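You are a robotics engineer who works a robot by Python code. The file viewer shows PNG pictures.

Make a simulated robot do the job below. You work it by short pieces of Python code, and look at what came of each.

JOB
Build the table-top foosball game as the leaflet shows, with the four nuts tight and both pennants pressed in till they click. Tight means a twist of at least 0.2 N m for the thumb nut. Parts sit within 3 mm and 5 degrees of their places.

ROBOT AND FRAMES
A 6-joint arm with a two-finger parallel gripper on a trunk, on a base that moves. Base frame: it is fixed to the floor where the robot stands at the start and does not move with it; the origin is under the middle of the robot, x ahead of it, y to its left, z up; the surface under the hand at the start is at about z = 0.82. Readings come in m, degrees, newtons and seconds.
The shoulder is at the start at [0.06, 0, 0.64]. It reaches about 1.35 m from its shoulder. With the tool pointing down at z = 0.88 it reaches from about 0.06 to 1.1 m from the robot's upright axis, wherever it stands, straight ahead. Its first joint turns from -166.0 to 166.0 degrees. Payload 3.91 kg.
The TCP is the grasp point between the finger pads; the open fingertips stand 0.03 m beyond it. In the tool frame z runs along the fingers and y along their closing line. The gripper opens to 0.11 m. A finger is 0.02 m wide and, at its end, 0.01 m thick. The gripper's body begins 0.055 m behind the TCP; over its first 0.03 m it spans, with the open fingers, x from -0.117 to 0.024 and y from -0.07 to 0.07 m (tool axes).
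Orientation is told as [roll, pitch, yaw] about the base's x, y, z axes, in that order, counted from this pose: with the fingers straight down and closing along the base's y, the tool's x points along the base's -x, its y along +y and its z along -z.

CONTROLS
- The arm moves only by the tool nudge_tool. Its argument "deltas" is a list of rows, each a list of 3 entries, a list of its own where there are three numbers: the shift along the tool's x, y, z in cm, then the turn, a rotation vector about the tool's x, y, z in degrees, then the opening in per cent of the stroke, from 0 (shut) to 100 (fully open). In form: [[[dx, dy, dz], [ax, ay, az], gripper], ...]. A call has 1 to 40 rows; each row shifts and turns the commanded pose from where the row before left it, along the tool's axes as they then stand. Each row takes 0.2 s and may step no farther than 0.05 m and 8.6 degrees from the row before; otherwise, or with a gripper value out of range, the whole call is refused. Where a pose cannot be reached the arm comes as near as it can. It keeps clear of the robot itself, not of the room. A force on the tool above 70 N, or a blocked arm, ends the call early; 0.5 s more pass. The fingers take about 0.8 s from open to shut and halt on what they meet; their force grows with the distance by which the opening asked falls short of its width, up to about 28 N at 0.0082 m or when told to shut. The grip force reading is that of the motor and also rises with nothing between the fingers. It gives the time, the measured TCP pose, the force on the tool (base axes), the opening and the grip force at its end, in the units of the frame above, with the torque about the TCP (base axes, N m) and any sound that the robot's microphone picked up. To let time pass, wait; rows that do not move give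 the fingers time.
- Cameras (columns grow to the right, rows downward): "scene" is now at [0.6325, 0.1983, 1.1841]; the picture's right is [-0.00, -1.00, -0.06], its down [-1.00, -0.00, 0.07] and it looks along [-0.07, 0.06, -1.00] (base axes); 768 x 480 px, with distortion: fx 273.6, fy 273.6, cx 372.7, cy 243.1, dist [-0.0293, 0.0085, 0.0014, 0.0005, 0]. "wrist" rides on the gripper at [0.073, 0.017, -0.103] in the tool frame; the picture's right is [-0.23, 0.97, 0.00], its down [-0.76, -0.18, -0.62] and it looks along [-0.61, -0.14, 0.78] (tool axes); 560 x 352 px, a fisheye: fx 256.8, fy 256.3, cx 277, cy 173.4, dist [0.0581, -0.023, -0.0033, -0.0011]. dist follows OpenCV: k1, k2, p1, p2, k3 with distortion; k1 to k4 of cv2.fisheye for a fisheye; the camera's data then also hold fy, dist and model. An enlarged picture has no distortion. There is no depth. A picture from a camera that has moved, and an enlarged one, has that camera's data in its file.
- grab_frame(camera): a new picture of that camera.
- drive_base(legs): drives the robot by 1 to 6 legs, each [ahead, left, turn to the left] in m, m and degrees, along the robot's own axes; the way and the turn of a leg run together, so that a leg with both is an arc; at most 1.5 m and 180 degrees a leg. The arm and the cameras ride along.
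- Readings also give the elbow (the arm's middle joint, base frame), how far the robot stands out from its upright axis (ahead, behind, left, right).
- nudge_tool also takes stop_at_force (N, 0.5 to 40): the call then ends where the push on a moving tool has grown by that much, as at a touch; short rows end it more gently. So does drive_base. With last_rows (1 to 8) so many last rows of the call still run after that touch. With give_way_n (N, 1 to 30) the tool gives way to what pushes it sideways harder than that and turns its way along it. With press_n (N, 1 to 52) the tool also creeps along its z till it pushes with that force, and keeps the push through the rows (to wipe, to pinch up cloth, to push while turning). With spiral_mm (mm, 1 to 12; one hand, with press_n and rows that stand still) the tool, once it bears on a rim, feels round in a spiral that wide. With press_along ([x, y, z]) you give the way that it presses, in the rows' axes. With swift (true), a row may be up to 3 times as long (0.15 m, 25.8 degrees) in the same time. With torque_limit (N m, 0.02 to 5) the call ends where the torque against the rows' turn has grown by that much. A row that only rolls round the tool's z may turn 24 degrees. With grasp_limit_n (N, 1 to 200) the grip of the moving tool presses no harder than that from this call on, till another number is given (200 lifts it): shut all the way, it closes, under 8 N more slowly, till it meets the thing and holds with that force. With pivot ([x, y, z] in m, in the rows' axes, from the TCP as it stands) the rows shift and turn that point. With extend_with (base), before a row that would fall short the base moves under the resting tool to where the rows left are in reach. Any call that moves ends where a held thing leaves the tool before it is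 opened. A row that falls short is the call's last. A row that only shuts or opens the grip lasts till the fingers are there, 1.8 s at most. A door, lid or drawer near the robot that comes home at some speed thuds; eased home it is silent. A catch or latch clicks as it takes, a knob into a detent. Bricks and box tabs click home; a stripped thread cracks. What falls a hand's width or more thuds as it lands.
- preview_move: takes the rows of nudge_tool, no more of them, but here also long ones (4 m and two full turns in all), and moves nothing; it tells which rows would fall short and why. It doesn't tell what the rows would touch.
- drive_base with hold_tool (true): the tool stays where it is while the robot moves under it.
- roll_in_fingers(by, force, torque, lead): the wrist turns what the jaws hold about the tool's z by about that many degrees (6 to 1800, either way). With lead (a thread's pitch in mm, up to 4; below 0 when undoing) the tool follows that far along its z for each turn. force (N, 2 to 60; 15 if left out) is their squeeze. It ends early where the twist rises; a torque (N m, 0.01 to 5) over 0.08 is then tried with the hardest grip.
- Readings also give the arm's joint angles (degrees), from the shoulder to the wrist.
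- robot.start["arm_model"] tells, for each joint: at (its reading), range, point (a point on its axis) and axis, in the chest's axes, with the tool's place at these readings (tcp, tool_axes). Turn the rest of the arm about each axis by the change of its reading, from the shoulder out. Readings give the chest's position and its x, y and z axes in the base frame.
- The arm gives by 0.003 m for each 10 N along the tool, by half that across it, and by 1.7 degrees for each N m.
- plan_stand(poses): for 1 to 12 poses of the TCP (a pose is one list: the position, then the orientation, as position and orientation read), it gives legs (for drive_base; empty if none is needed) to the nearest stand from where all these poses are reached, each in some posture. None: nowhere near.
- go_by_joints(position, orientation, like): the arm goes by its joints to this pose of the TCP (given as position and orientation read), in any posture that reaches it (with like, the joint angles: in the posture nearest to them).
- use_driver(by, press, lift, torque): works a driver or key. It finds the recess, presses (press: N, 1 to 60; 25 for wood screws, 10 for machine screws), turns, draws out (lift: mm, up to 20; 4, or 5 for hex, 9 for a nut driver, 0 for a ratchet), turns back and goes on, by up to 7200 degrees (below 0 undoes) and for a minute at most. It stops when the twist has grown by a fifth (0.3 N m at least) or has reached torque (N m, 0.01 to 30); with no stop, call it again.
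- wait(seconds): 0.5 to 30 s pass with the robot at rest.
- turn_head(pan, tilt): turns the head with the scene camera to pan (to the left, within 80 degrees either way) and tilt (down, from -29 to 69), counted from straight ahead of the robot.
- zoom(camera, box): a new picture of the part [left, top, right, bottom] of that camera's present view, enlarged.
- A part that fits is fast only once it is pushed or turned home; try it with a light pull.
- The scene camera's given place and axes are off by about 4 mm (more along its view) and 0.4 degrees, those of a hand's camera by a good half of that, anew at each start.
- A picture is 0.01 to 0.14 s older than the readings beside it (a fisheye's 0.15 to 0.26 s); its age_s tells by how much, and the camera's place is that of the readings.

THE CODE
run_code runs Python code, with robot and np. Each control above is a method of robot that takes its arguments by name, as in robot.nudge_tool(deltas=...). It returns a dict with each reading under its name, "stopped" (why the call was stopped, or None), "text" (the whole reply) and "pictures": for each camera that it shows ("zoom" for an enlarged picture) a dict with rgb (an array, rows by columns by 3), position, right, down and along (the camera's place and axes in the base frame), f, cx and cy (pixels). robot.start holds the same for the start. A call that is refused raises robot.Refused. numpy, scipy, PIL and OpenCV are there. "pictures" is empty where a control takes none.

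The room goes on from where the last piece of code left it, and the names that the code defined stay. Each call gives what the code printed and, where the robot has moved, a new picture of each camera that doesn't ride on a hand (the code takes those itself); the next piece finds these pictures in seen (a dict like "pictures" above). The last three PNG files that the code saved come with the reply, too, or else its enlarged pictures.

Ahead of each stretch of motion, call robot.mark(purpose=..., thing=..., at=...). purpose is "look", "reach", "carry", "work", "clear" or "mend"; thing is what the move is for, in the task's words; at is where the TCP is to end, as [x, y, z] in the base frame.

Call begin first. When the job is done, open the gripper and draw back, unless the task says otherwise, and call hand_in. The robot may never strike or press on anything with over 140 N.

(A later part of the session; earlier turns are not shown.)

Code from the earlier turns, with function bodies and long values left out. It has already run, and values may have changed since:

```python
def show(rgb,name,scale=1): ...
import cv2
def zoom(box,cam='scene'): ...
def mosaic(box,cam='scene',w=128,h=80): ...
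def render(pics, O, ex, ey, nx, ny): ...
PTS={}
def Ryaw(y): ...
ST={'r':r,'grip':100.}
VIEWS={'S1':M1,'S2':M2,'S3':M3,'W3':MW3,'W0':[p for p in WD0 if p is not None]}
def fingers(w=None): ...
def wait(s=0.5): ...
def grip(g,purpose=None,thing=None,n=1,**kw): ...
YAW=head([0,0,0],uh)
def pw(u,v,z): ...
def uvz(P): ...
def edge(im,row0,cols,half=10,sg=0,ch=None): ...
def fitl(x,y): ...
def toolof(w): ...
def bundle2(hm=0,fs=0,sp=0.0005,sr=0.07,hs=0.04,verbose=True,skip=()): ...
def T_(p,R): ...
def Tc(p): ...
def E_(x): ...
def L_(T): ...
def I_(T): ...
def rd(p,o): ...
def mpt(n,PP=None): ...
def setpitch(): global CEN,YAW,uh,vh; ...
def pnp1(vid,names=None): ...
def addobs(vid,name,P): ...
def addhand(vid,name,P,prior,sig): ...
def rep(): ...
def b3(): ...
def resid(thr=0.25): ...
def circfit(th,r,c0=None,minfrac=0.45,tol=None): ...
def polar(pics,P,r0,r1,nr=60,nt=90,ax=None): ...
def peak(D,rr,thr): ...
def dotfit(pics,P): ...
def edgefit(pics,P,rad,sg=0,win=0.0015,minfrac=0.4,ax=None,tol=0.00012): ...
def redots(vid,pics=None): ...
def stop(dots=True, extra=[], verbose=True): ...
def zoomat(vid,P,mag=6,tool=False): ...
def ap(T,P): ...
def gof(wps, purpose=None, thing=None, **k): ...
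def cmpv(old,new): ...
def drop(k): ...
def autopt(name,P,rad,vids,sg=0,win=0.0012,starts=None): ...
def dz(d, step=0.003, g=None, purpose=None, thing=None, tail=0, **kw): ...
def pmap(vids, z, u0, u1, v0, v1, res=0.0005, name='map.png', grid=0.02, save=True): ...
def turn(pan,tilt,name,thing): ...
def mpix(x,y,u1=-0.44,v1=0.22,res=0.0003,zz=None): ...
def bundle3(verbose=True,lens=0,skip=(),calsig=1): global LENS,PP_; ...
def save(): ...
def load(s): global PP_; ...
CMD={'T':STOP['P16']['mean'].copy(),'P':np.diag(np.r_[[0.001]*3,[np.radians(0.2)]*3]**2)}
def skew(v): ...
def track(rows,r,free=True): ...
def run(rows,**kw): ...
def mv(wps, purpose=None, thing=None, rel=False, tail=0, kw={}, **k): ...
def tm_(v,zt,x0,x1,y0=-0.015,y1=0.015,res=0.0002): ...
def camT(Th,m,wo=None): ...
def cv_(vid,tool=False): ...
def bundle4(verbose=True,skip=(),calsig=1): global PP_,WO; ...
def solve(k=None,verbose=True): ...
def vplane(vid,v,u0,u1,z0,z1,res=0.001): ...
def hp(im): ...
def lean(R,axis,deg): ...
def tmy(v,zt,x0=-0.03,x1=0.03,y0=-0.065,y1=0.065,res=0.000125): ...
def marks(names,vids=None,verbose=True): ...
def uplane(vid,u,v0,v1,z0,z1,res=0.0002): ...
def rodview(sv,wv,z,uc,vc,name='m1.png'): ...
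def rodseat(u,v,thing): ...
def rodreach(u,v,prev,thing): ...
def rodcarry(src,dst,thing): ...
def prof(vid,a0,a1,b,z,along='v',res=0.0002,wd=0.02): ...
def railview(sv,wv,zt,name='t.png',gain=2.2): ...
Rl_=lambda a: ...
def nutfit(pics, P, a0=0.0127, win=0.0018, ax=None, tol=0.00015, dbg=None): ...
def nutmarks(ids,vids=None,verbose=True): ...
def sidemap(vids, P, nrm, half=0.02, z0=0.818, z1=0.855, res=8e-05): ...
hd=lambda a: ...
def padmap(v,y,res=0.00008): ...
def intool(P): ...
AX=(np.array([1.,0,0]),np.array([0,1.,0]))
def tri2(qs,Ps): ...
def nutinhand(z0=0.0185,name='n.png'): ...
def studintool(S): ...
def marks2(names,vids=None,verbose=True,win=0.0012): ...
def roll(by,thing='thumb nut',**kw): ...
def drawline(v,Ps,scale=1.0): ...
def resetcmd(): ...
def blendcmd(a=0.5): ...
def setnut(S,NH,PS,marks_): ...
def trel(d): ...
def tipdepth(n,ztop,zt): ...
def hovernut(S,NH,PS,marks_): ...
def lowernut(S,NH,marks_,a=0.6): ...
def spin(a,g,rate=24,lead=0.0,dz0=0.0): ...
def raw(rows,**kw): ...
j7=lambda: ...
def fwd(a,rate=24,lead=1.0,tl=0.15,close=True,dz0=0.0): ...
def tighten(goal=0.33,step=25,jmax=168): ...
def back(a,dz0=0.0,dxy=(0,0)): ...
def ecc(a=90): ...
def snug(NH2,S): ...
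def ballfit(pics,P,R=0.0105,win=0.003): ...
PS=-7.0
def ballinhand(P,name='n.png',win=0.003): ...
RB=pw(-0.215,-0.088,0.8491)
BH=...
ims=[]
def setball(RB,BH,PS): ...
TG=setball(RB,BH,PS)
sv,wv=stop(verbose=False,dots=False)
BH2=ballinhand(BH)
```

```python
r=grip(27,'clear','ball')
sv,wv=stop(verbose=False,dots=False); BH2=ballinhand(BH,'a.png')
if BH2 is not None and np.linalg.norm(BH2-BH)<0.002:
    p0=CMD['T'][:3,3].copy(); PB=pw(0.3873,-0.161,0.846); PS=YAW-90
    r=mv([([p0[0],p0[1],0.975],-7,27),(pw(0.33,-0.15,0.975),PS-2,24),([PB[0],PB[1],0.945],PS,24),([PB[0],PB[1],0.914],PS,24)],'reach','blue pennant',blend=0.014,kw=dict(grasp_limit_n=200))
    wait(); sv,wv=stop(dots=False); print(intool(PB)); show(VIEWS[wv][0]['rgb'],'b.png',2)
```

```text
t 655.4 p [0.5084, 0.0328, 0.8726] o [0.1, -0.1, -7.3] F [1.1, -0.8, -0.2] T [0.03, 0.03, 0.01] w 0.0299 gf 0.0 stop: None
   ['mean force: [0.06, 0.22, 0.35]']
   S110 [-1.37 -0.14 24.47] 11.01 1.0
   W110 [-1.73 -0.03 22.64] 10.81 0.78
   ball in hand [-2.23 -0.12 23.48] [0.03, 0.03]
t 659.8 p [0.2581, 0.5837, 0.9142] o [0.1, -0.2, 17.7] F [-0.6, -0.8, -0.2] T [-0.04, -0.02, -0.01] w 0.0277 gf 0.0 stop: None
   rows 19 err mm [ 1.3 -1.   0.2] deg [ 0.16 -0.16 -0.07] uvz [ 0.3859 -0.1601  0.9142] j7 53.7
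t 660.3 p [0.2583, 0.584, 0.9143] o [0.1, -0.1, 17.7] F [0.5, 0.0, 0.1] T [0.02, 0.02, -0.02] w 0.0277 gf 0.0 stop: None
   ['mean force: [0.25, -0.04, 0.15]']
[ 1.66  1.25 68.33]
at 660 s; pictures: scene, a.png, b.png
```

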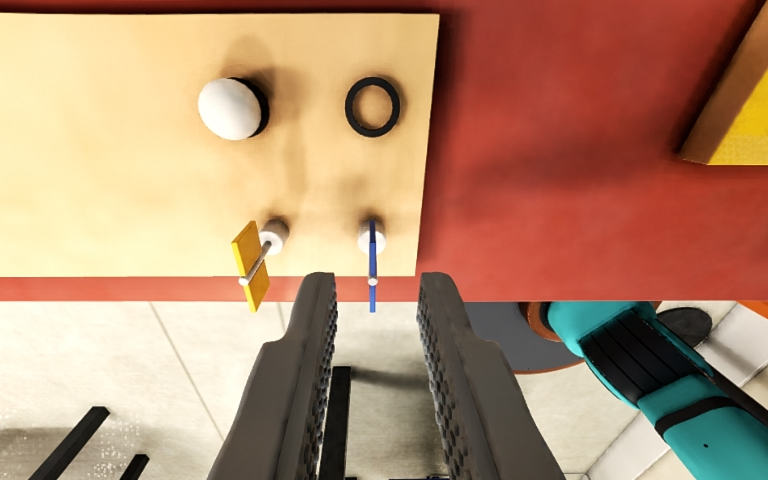

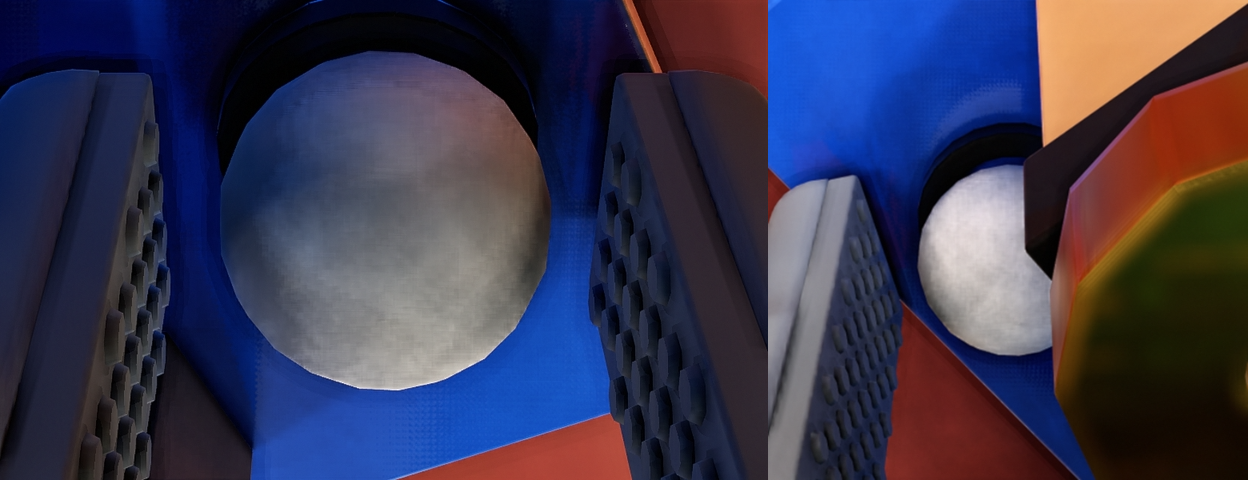

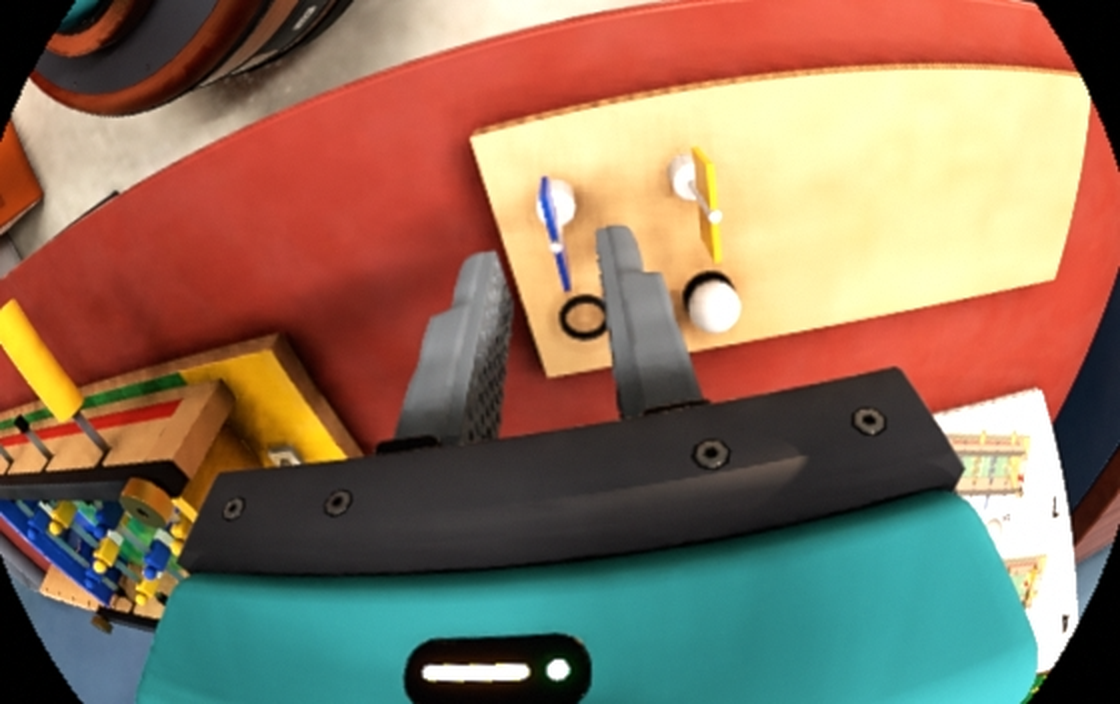

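```python
def peninhand(B,name='n.png',pitch=0.00006):
    # B: guess of the base's top centre in the tool frame
    out={};ims=[]
    for key,P,rad in(('top',B-[0,0,0.030],0.002),('base',B,0.007)):
        qs=[];Ps=[]
        for v in(ST['s'],ST['w']):
            zoomat(v,P,tool=True);c=cv_(v,True)[-1:];best=None
            for dx in(0,-0.001,0.001):
              for dy in(0,-0.001,0.001):
                f=edgefit(c,P+[dx,dy,0],rad,0,0.0009,0.3,ax=AX,tol=0.00015)
                if f and abs(f[1]-rad)<0.0003 and (best is None or f[2]>best[2]): best=f
            im=render(c,P-[0.012,0.012,0],[pitch,0,0],[0,pitch,0],400,400).copy();im[200,::5]=(255,0,0);im[::5,200]=(255,0,0)
            if best:
                print('  ',key,v,np.round(best[0]*1e3,2),round(best[1]*1e3,2),round(best[2],2));qs.append(c[0]);Ps.append(best[0])
                cv2.circle(im,(int(200+(best[0][0]-P[0])/pitch),int(200+(best[0][1]-P[1])/pitch)),int(best[1]/pitch),(0,255,0),1)
            ims.append(im)
        if len(qs)==2: X,e=tri2(qs,Ps);out[key]=X;print('  ',key,'in tool',np.round(X*1e3,2),e)
    show(np.vstack([np.hstack(ims[:2]),np.hstack(ims[2:])]),name);return out
o=peninhand(intool(PB)/1e3)
for k in o: print(k,uvz(ap(ST['T'],o[k])))
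o2=peninhand(intool(pw(0.4426,-0.161,0.846))/1e3,'a.png')
for k in o2: print(k,uvz(ap(ST['T'],o2[k])))
```

```text
top S111 [ 1.32  1.45 38.33] 1.84 0.96
   top W111 [ 2.09  1.52 38.33] 2.04 0.87
   top in tool [ 1.79  1.45 38.93] [0.01, 0.01]
   base S111 [ 1.34  1.44 68.33] 6.76 0.8
   base W111 [ 2.25  1.52 68.33] 6.97 0.61
   base in tool [ 1.86  1.44 69.25] [0.0, 0.0]
top [ 0.3875 -0.1612  0.8754]
base [ 0.3875 -0.1612  0.8451]
   top S111 [ 0.89 54.95 38.4 ] 2.16 0.32
   base S111 [ 0.35 56.23 68.4 ] 6.86 0.39
at 660 s; pictures: n.png, a.png
```

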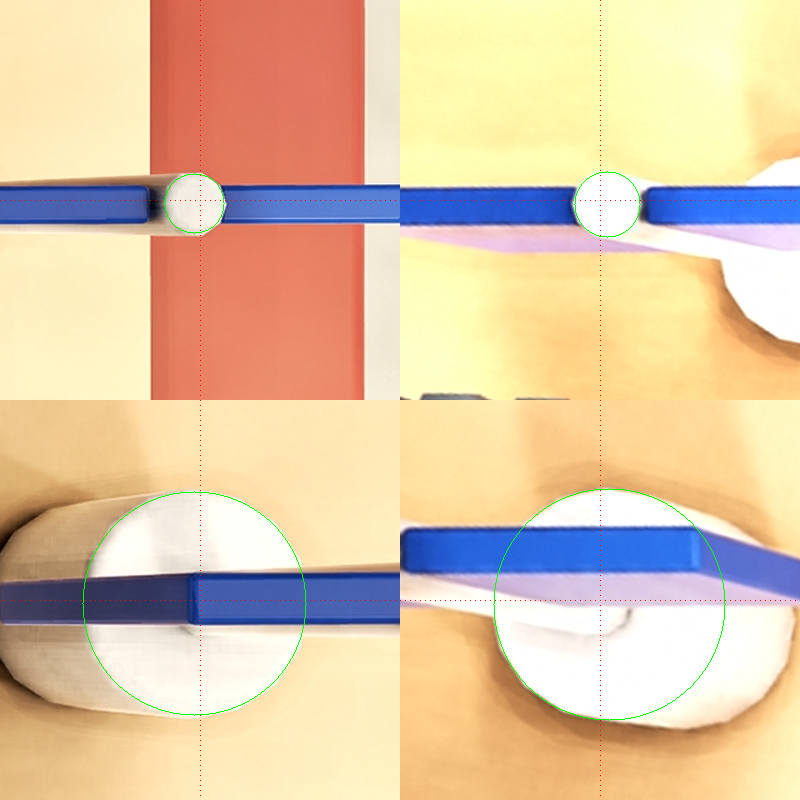

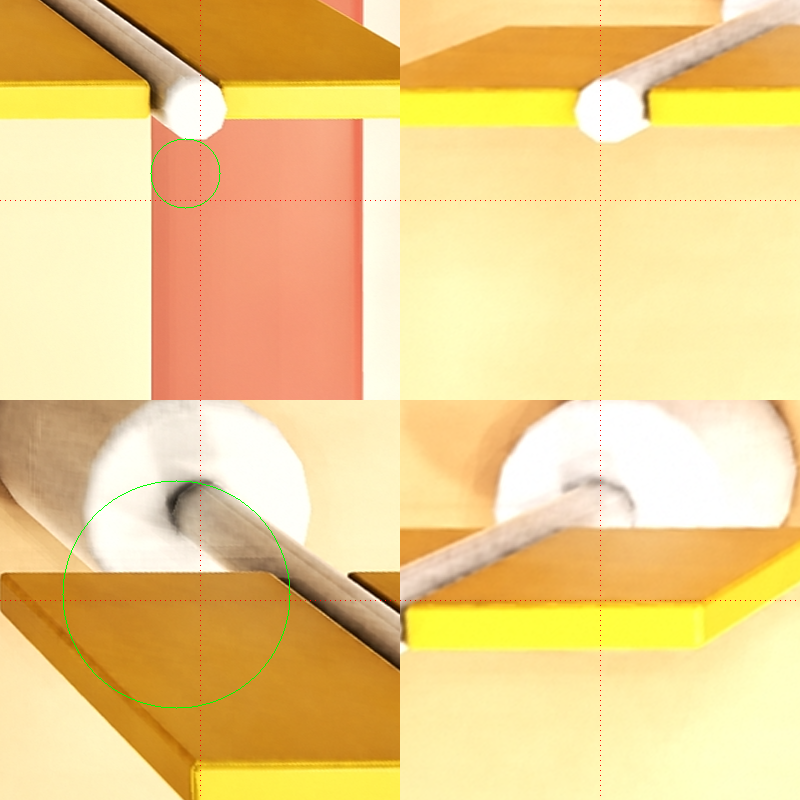

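```python
PB=ap(ST['T'],o['base']); blendcmd(0.5); ZP=0.0185
r=mv([(PB+[0,0,0.058],PS,24),(PB+[0,0,ZP],PS,23)],'reach','blue pennant',v=0.016,vend=0.006,blend=0.004)
wait(); sv,wv=stop(dots=False); print(intool(PB)); o=peninhand(intool(PB)/1e3)
```

```text
t 662.2 p [0.2547, 0.5859, 0.8667] o [0.0, 0.0, 17.6] F [-0.2, 0.4, 0.6] T [0.02, -0.01, 0.0] w 0.0259 gf 0.0 stop: None
   rows 5 err mm [-1.8  1.1  3.1] deg [ 0.    0.   -0.17] uvz [ 0.3891 -0.1626  0.8667] j7 54.1
t 662.7 p [0.2539, 0.5854, 0.8662] o [0.0, 0.0, 17.6] F [-0.5, -0.8, 0.1] T [0.02, -0.01, 0.07] w 0.0259 gf 0.1 stop: None
   ['mean force: [0.28, -0.24, 0.13]']
[-1.84 -1.44 21.06]
   top S112 [-0.18 -1.43 -8.94] 2.01 0.66
   top W112 [-2.16 -1.6  -8.94] 1.95 0.74
   top in tool [-1.53 -1.39 -9.72] [0.05, 0.05]
   base S112 [-1.   -1.41 21.06] 6.88 0.67
   base W112 [-1.87 -1.53 21.06] 6.93 0.58
   base in tool [-1.53 -1.41 20.49] [0.03, 0.03]
at 663 s; pictures: scene, n.png
```

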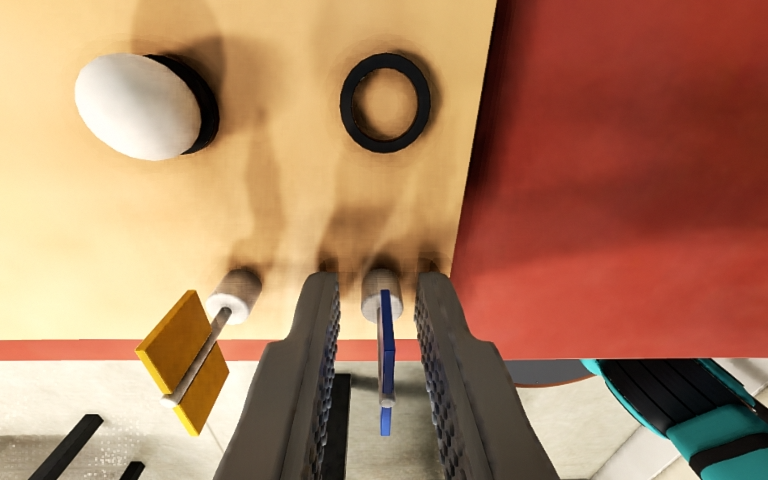

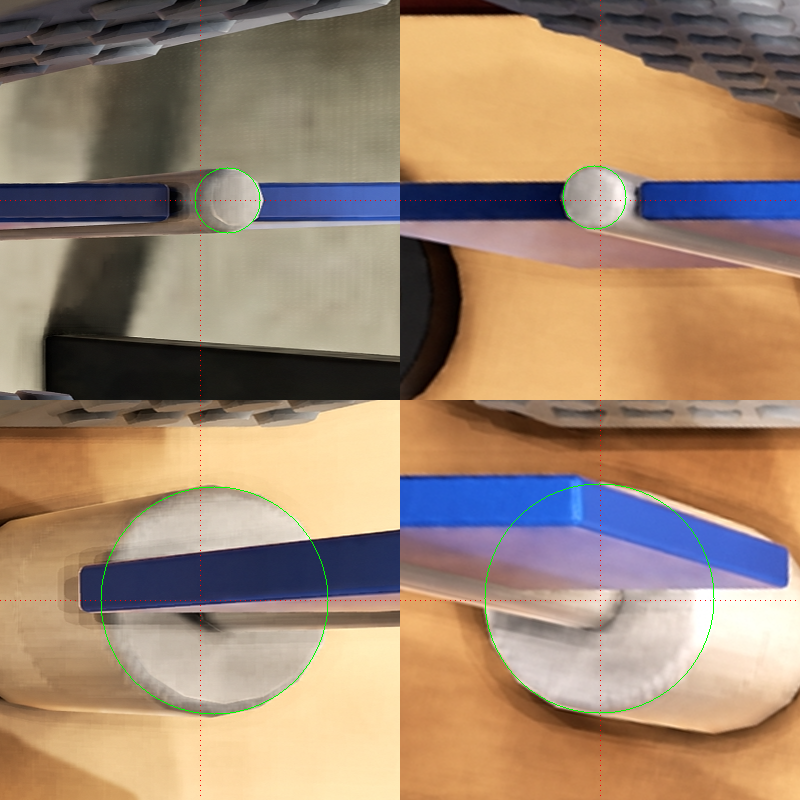

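```python
robot.mark(purpose='reach',thing='blue pennant',at=(PB+[0,0,ZP]).round(4).tolist())
r=run([[[-0.11,-0.10,0.19],[0,0,0],18.5],[[0,0,0],[0,0,0],18.5]])
sv,wv=stop(dots=False); o=peninhand(np.array([0,0,0.0187]),'a.png')
if 'top' in o and abs(o['top'][1])<0.0009:
    r=grip(0,'reach','blue pennant'); wait(); sv,wv=stop(dots=False); o=peninhand(np.array([o['top'][0],0,o['top'][2]+0.0302]))
```

```text
t 663.3 p [0.2561, 0.5829, 0.8639] o [0.0, 0.0, 17.6] F [1.2, -0.3, 0.0] T [0.01, -0.02, 0.01] w 0.021 gf 0.0 stop: None
   top S113 [  1.03   0.9  -11.3 ] 1.91 0.68
   top W113 [ -1.07   0.14 -11.3 ] 1.94 0.81
   top in tool [ -0.4    0.62 -12.1 ] [0.32, 0.32]
   base S113 [-0.06  0.92 18.7 ] 6.91 0.72
   base W113 [-0.89  0.18 18.7 ] 6.91 0.63
   base in tool [-0.56  0.6  18.14] [0.34, 0.34]
t 663.9 p [0.2562, 0.5828, 0.8636] o [0.0, 0.1, 17.6] F [-0.1, 1.4, 1.1] T [0.06, 0.01, -0.01] w 0.0128 gf 27.9 stop: None
   ['mean force: [-0.33, 1.11, 0.17]']
t 664.4 p [0.2562, 0.5827, 0.8636] o [0.0, 0.1, 17.6] F [-0.4, 1.5, 0.0] T [0.02, 0.0, 0.0] w 0.0128 gf 28.1 stop: None
   ['mean force: [-0.61, 1.32, 0.57]']
   top S114 [  0.65  -0.71 -11.9 ] 1.87 0.76
   top W114 [ -0.83  -0.87 -11.9 ] 1.95 0.91
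   top in tool [ -0.38  -0.71 -12.45] [0.06, 0.06]
   base S114 [-0.57 -0.32 18.1 ] 6.98 0.53
   base W114 [-0.64 -0.47 18.1 ] 6.98 0.44
   base in tool [-0.61 -0.39 18.04] [0.07, 0.07]
at 664 s; pictures: scene, a.png, n.png
```

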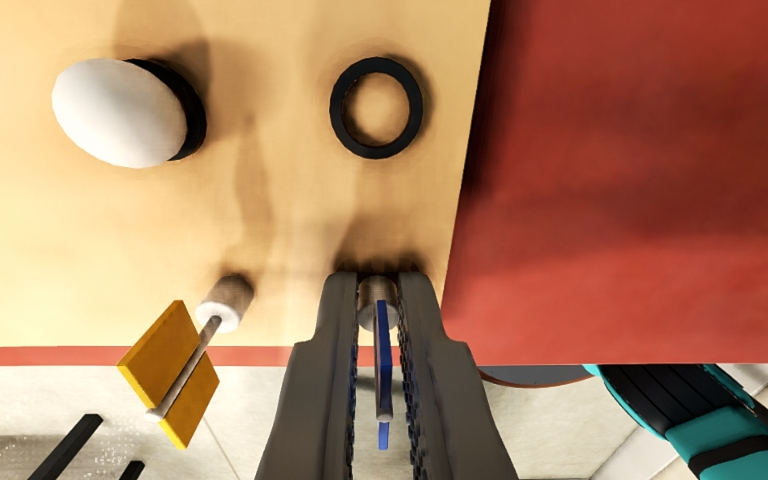

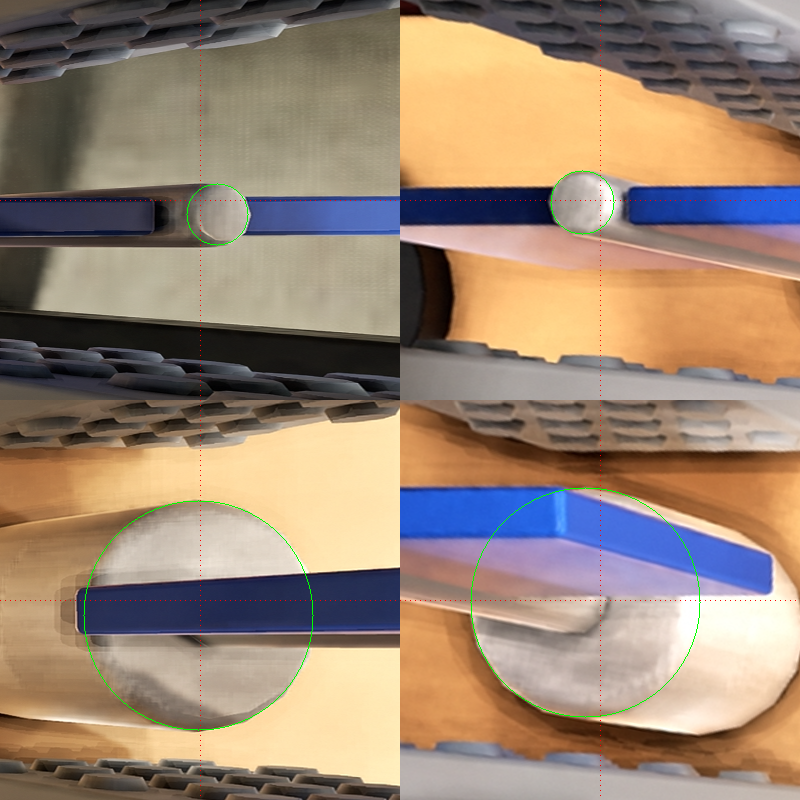

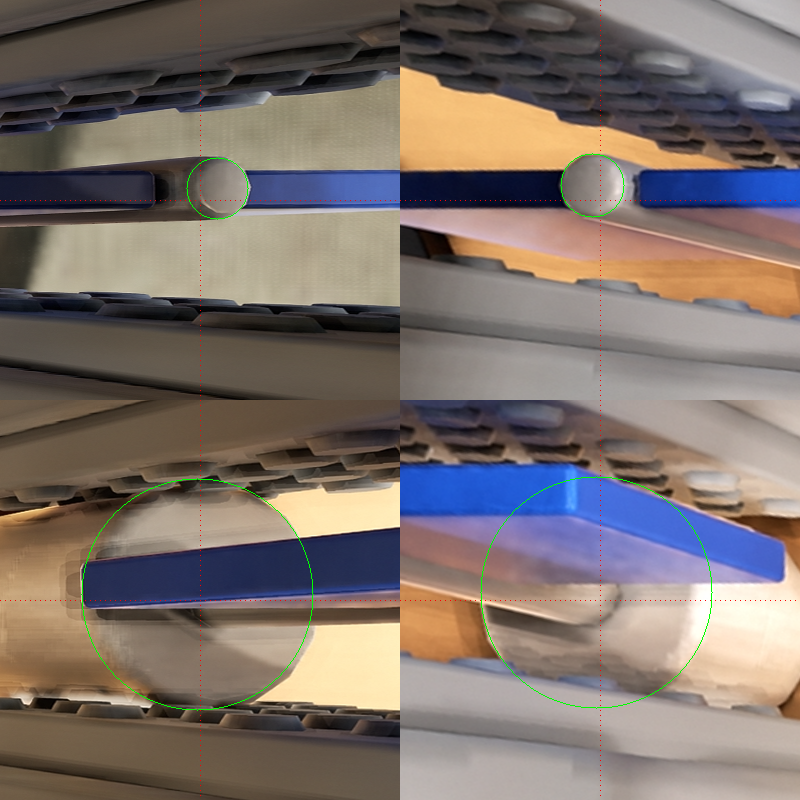

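```python
H=PTS['bH']; p0=CMD['T'][:3,3].copy()
r=mv([([p0[0],p0[1],0.925],PS,0),(pw(0.33,-0.15,0.988),PS,0),(pw(-0.14,-0.005,0.988),PS,0),([H[0],H[1],0.975],PS,0),([H[0],H[1],0.958],PS,0)],'carry','blue pennant',blend=0.014,acc=0.012)
wait(); sv,wv=stop(verbose=False); marks2(['bH']); print(intool(H)); o=peninhand(np.array([-0.0005,-0.0003,0.018]))
z=zoom([315,205,443,300]); z2=zoom([230,70,323,163],'wrist'); show(np.hstack([cv2.resize(z['rgb'],(755,560)),z2['rgb']]),'a.png'); show(VIEWS[wv][0]['rgb'],'b.png',2)
```

```text
t 669.0 p [0.5765, 0.1069, 0.9564] o [0.0, 0.1, 17.6] F [-0.1, 0.5, -0.5] T [0.0, 0.0, 0.01] w 0.0128 gf 28.0 stop: None
   rows 19 err mm [-2.2 -1.2 -1.6] deg [-0.03  0.1  -0.17] uvz [-0.1653 -0.0023  0.9564] j7 -5.9
t 669.5 p [0.5765, 0.1069, 0.9563] o [0.0, 0.1, 17.6] F [-0.1, 0.8, 0.1] T [-0.02, -0.01, -0.02] w 0.0128 gf 27.6 stop: None
   ['mean force: [0.19, -0.08, -0.02]']
P115 located on [('S:B3c', 0.12), ('S:Y3a', 0.03), ('S:Y3c', 0.1), ('S:B2b', 0.05), ('W:B3a', 0.17), ('W:B3c', 0.11), ('W:Y3a', 0.22), ('S:bH', 0.09), ('W:bH', 0.06)]
   true-mean [ 0.04  0.39 -0.39] eul mean [-0.03  0.08 17.69] true [-1.000e-02  1.000e-01  1.779e+01] uvz [-0.1645 -0.0012  0.9561]
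[-1.45 -0.39 59.75]
   top S115 [  0.47  -0.61 -12.  ] 1.85 0.89
   top W115 [ -0.81  -0.75 -12.  ] 1.94 0.93
   top in tool [ -0.42  -0.61 -12.47] [0.04, 0.04]
   base S115 [-0.5  -0.35 18.  ] 6.92 0.53
   base W115 [-0.57 -0.63 18.  ] 6.91 0.41
   base in tool [-0.54 -0.48 17.94] [0.13, 0.13]
at 669 s; pictures: scene, n.png, a.png, b.png
```

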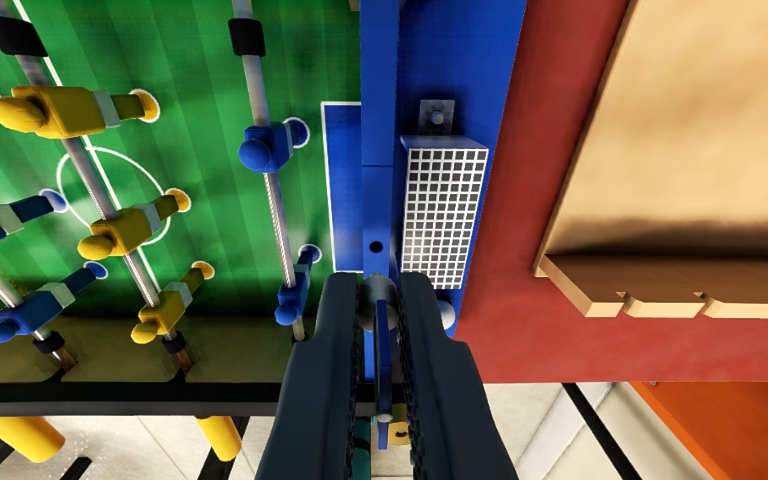

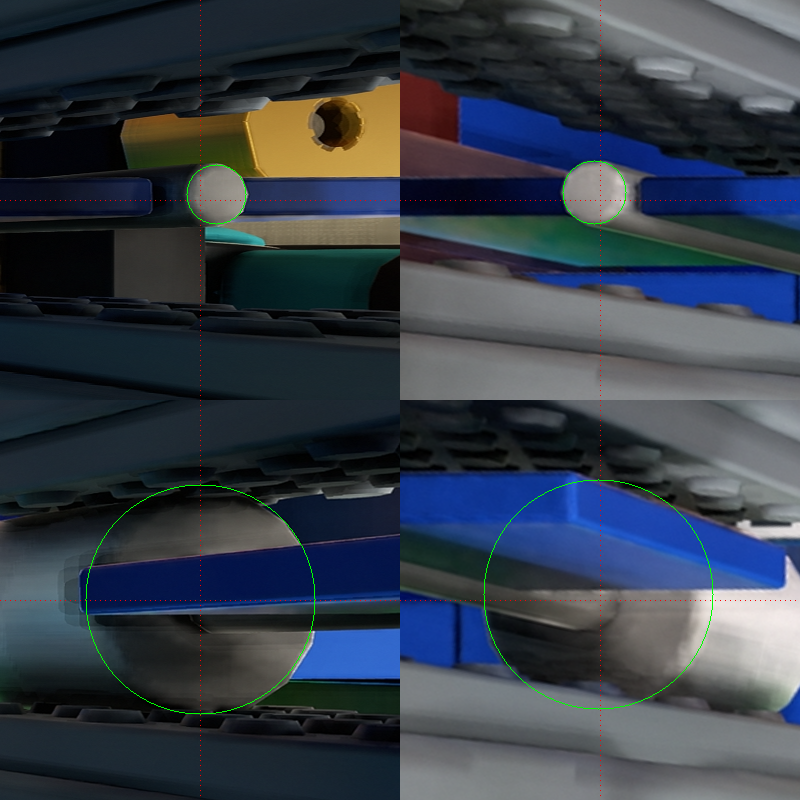

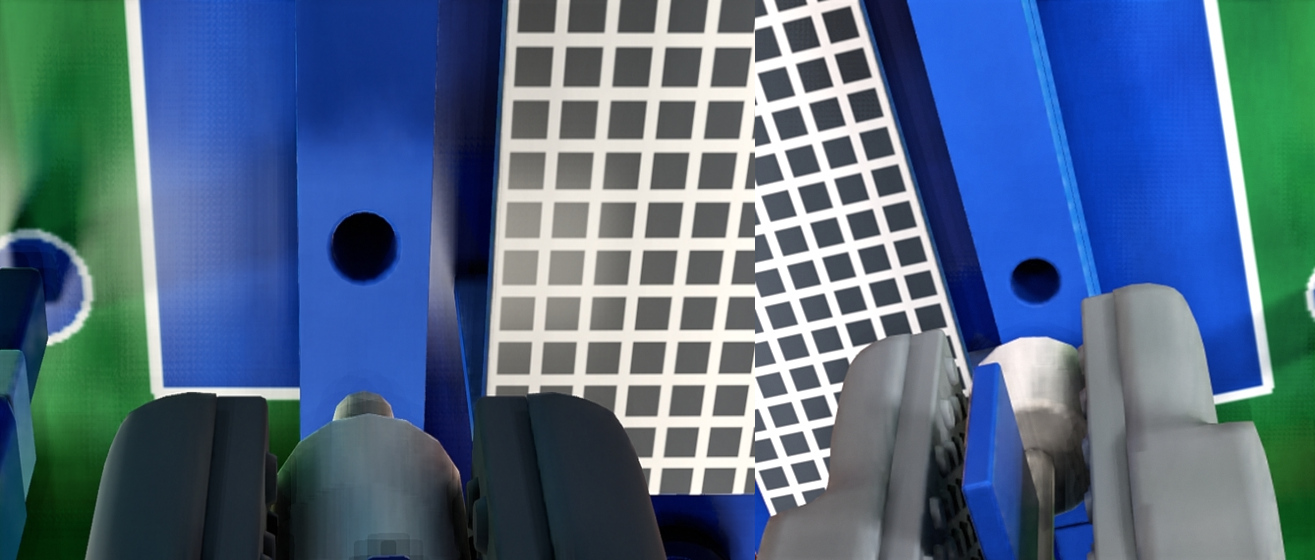

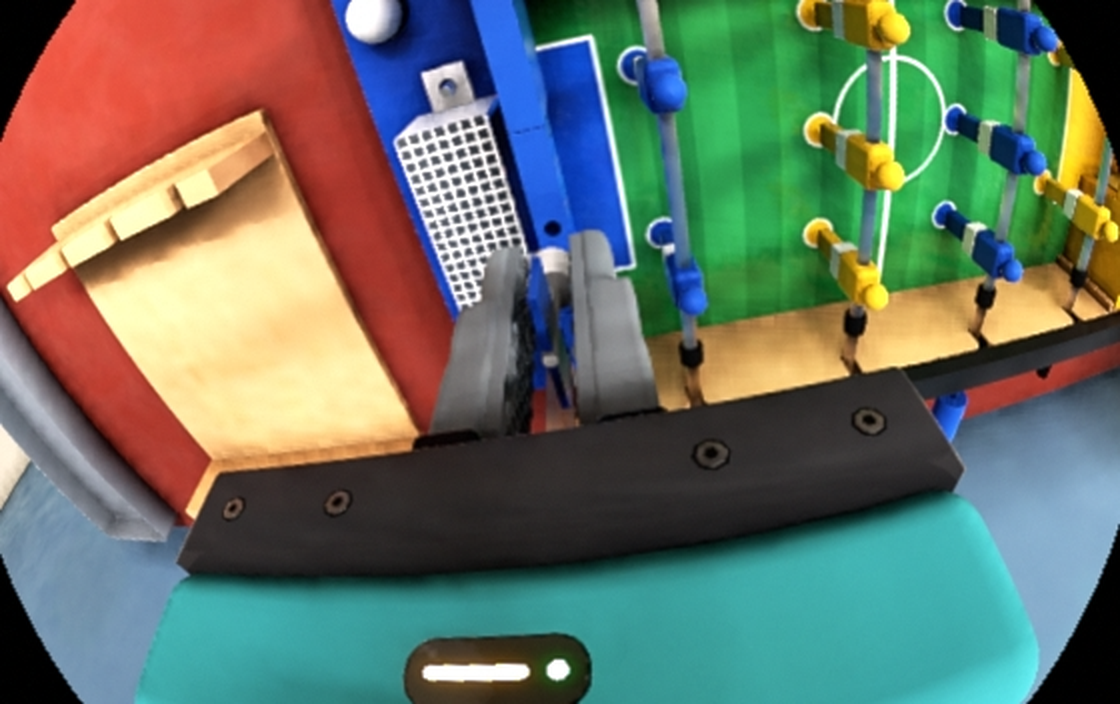

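```python
PIN=np.array([-0.00063,-0.00025,0.042])
def hoverpin(H,PIN,PS,thing,mk):
    blendcmd(0.5); TG=H-Ryaw(PS)@PIN
    r=mv([(TG+[0,0,0.003],PS,0)],'carry',thing,v=0.009,vend=0.004)
    wait(); stop(verbose=False); marks2(mk,win=0.0009); print('hole',intool(H),'pin',np.round(PIN*1e3,2))
    z=zoom([335,235,420,300]); z2=zoom([245,90,307,152],'wrist'); show(np.hstack([cv2.resize(z['rgb'],(732,560)),z2['rgb']]),'a.png')
hoverpin(H,PIN,PS,'blue pennant',['bH'])
```

```text
t 670.6 p [0.5783, 0.1077, 0.9424] o [0.0, 0.1, 17.6] F [0.6, -0.6, 0.1] T [0.01, 0.0, 0.01] w 0.0128 gf 27.9 stop: None
   rows 3 err mm [ 0.2 -0.4  1.1] deg [-0.03  0.1  -0.17] uvz [-1.651e-01 -4.000e-04  9.424e-01] j7 -5.9
t 671.1 p [0.5783, 0.1077, 0.9423] o [0.0, 0.1, 17.6] F [-0.5, 0.6, 0.7] T [0.03, 0.0, -0.03] w 0.0128 gf 27.5 stop: None
   ['mean force: [-0.05, 0.03, -0.4]']
P116 located on [('S:Y3a', 0.05), ('S:Y3c', 0.09), ('S:B2b', 0.07), ('W:B3a', 0.14), ('W:B3c', 0.16), ('W:Y3a', 0.15), ('S:bH', 0.15), ('W:bH', 0.08)]
   true-mean [-0.6   0.59  0.18] eul mean [-0.03  0.08 17.67] true [-0.02  0.09 17.79] uvz [-1.645e-01 -6.000e-04  9.424e-01]
hole [-0.84 -0.38 46.09] pin [-0.63 -0.25 42.  ]
at 671 s; pictures: scene, a.png
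```

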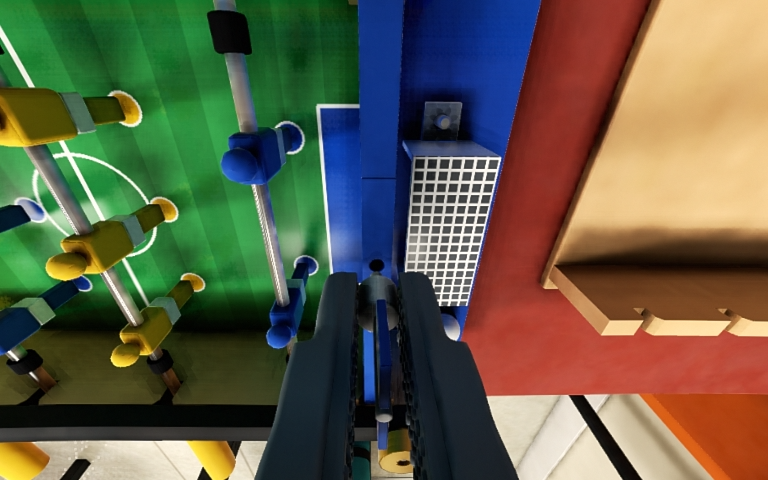

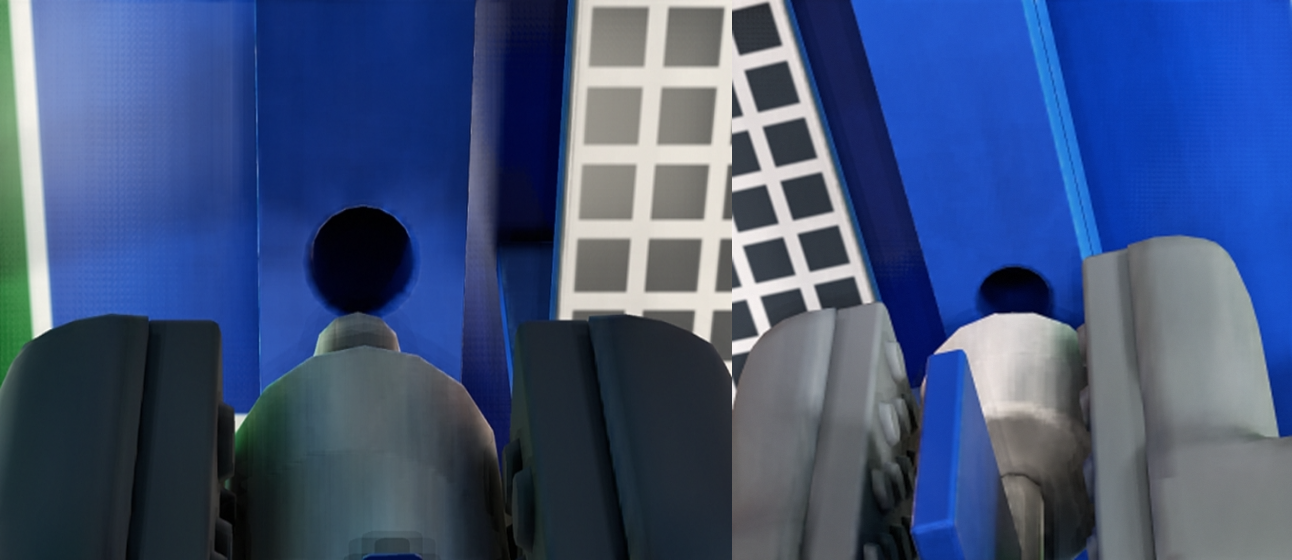

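```python
robot.mark(purpose='carry',thing='blue pennant',at=[round(float(H[0]),4),round(float(H[1]),4),0.9285])
r=run([[[-0.015,-0.01,0.2],[0,0,0],0]]+[[[0,0,0.15],[0,0,0],0]]*8,stop_at_force=5)
wait(); stop(verbose=False); marks2([]); print('hole',intool(H)); o=peninhand(np.array([-0.0005,-0.0003,0.018]))
z=zoom([335,235,420,300]); z2=zoom([245,90,307,152],'wrist'); show(np.hstack([cv2.resize(z['rgb'],(732,560)),z2['rgb']]),'a.png')
```

```text
t 673.2 p [0.5795, 0.1065, 0.9278] o [0.0, 0.1, 17.6] F [0.0, 1.0, 1.2] T [0.01, 0.03, -0.01] w 0.0128 gf 27.9 stop: None
t 673.7 p [0.5787, 0.1067, 0.9275] o [0.0, 0.1, 17.6] F [-1.2, -0.3, -0.4] T [0.01, 0.02, -0.02] w 0.0128 gf 28.0 stop: None
   ['mean force: [-1.18, -0.06, 1.53]', 'heard: snap']
P117 located on [('S:Y3a', 0.02), ('S:Y3b', 0.02), ('S:Y3c', 0.05), ('S:B2b', 0.06), ('W:B3a', 0.12), ('W:B3c', 0.1), ('W:Y3a', 0.04)]
   true-mean [ 0.07 -0.13 -0.06] eul mean [1.000e-02 1.000e-01 1.769e+01] true [ 0.05  0.1  17.75] uvz [-1.654e-01  1.000e-04  9.274e-01]
hole [-0.16  0.47 31.15]
   top S117 [  0.46  -0.49 -12.  ] 1.85 0.88
   top W117 [ -0.82  -0.62 -12.  ] 1.94 0.93
   top in tool [ -0.43  -0.49 -12.47] [0.04, 0.04]
   base S117 [-0.16 -0.19 18.  ] 6.77 0.51
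   base W117 [-1.28 -1.37 18.  ] 6.72 0.43
   base in tool [-0.82 -0.7  17.25] [0.55, 0.55]
at 674 s; pictures: scene, n.png, a.png
```

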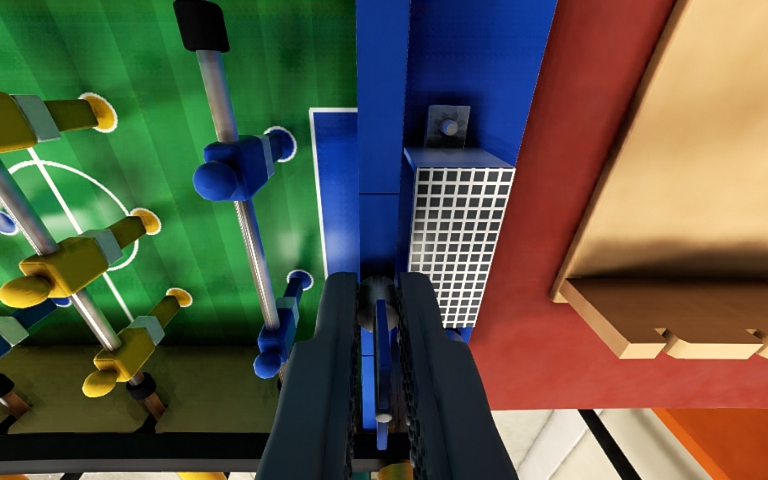

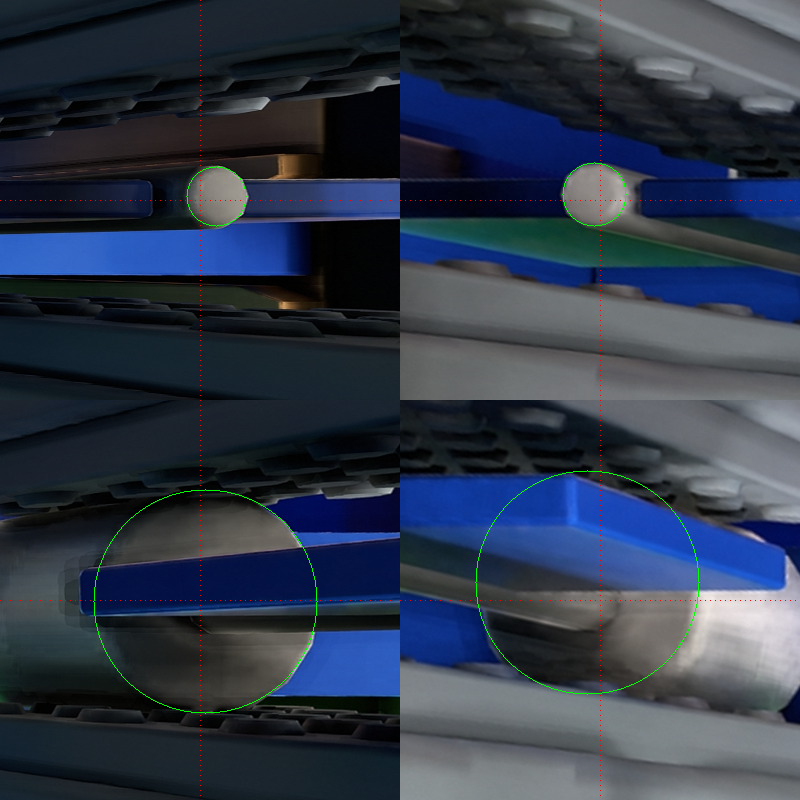

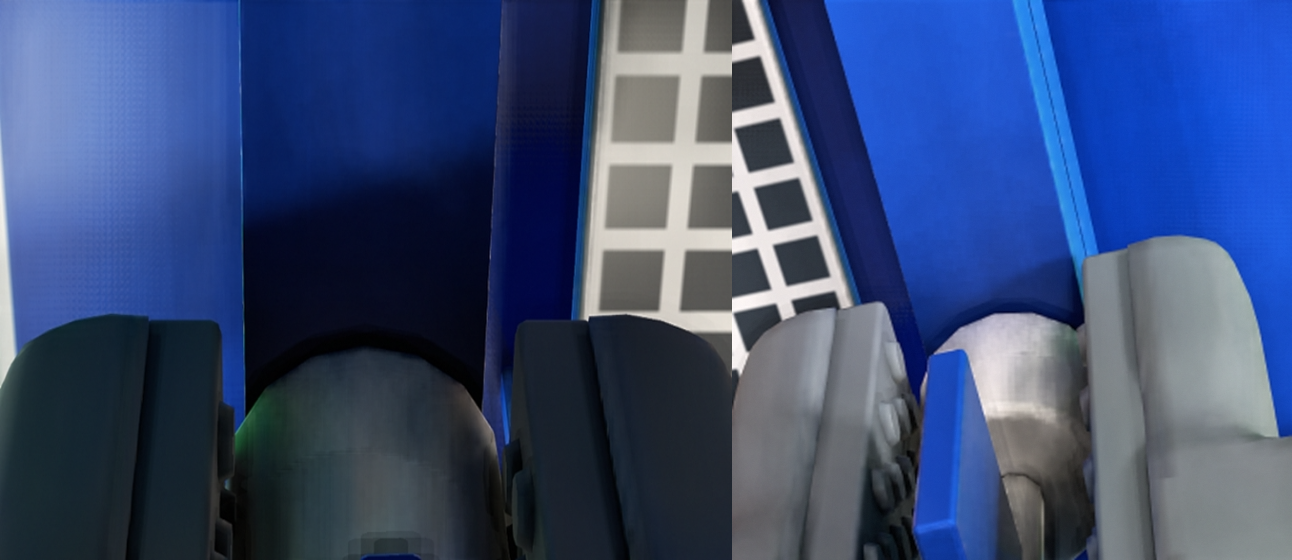

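```python
robot.mark(purpose='work',thing='blue pennant',at=[round(float(H[0]),4),round(float(H[1]),4),0.9274])
r=run([[[0,0,0.07],[0,0,0],0]]*3+[[[0,0,0],[0,0,0],0]]*2,stop_at_force=10)
stop(verbose=False); print('pressed',intool(H)); a=zoom([335,150,420,300])['rgb']; k0=ST['s']
r=run([[[0,0,-0.1],[0,0,0],0]]*4+[[[0,0,0],[0,0,0],0]]*2)
stop(verbose=False); print('pulled',intool(H)); b=zoom([335,150,420,300])['rgb']; o=peninhand(np.array([-0.0005,-0.0003,0.018]))
show(np.hstack([a,b]),'a.png')
```

```text
t 674.9 p [0.5787, 0.1068, 0.9275] o [0.0, 0.0, 17.6] F [0.1, 0.1, 4.0] T [0.0, -0.02, 0.0] w 0.0128 gf 28.3 stop: None
   ['mean force: [0.35, 0.45, 2.71]']
pressed [-0.15  0.35 31.08]
t 676.2 p [0.5789, 0.1066, 0.9286] o [0.1, 0.1, 17.6] F [-0.9, 3.4, -1.7] T [0.1, 0.06, 0.02] w 0.0128 gf 27.9 stop: None
   ['mean force: [-1.11, 2.96, -1.82]']
pulled [-0.87  0.31 32.94]
   top S119 [  0.48  -0.46 -12.  ] 1.85 0.88
   top W119 [ -0.81  -0.58 -12.  ] 1.95 0.89
   top in tool [ -0.42  -0.45 -12.48] [0.04, 0.04]
   base S119 [-0.67  0.13 18.  ] 7.09 0.49
   base W119 [-1.67 -1.52 18.  ] 6.85 0.46
   base in tool [-1.23 -0.62 17.29] [0.78, 0.78]
at 676 s; pictures: scene, n.png, a.png
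```

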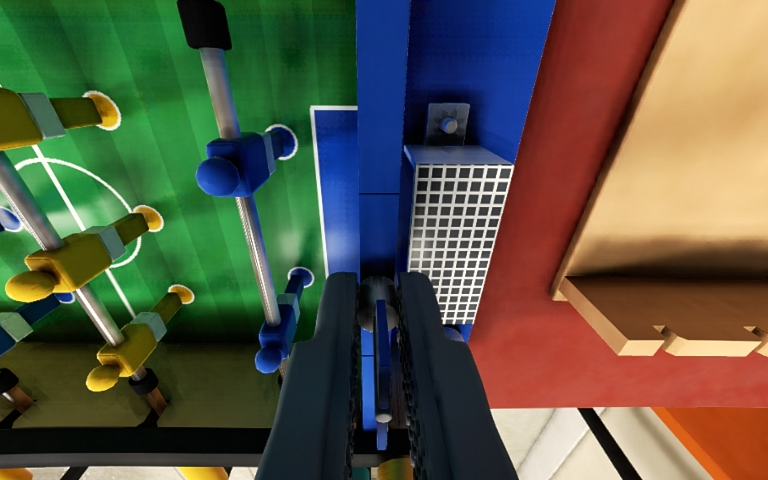

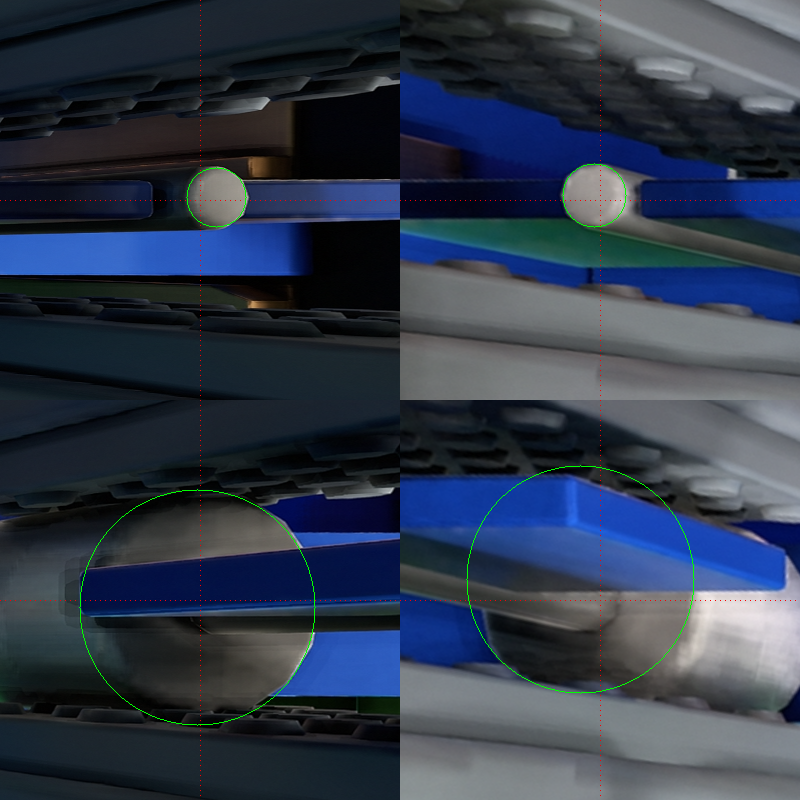

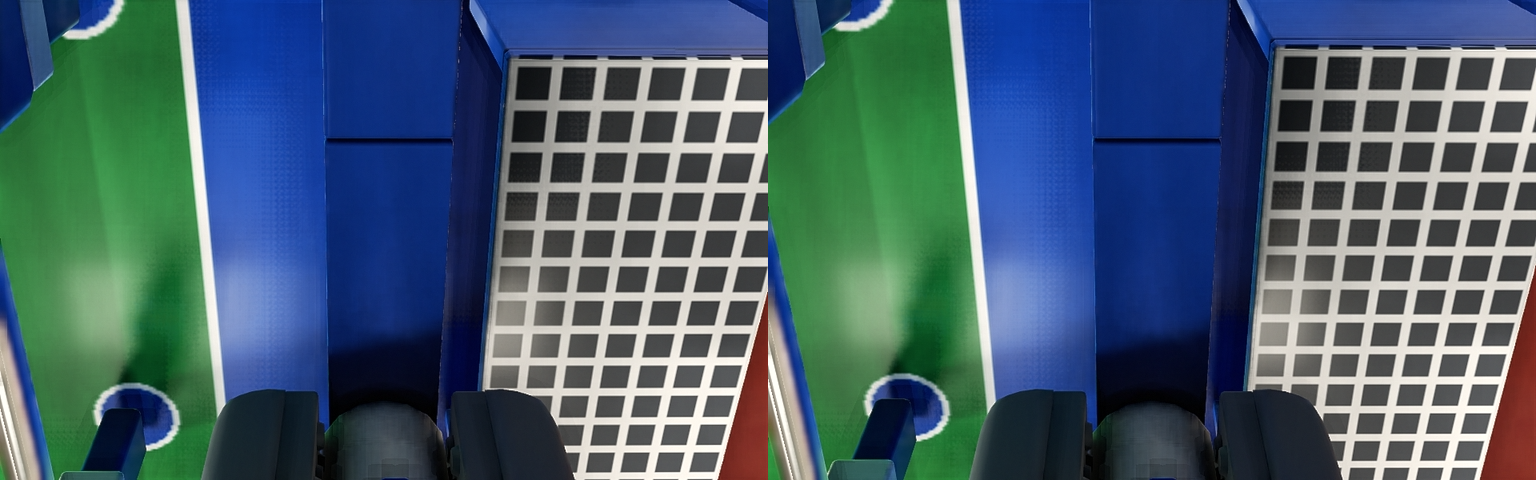

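```python
robot.mark(purpose='work',thing='blue pennant',at=[round(float(H[0]),4),round(float(H[1]),4),0.9274])
r=run([[[-0.05,0.03,0.12],[0,0,0],0]]+[[[0,0,0.1],[0,0,0],0]]*3+[[[0,0,0],[0,0,0],0]]*2,stop_at_force=10)
stop(verbose=False); print('pressed',intool(H)); b=zoom([335,150,420,300])['rgb']; show(np.hstack([a,b]),'a.png')
```

```text
t 677.6 p [0.5782, 0.1064, 0.9272] o [0.0, 0.1, 17.6] F [-1.8, 3.1, 3.5] T [0.1, 0.01, -0.03] w 0.0128 gf 28.2 stop: None
   ['mean force: [-0.86, 2.56, 2.95]']
pressed [ 0.08  0.42 31.18]
at 678 s; pictures: scene, a.png
```

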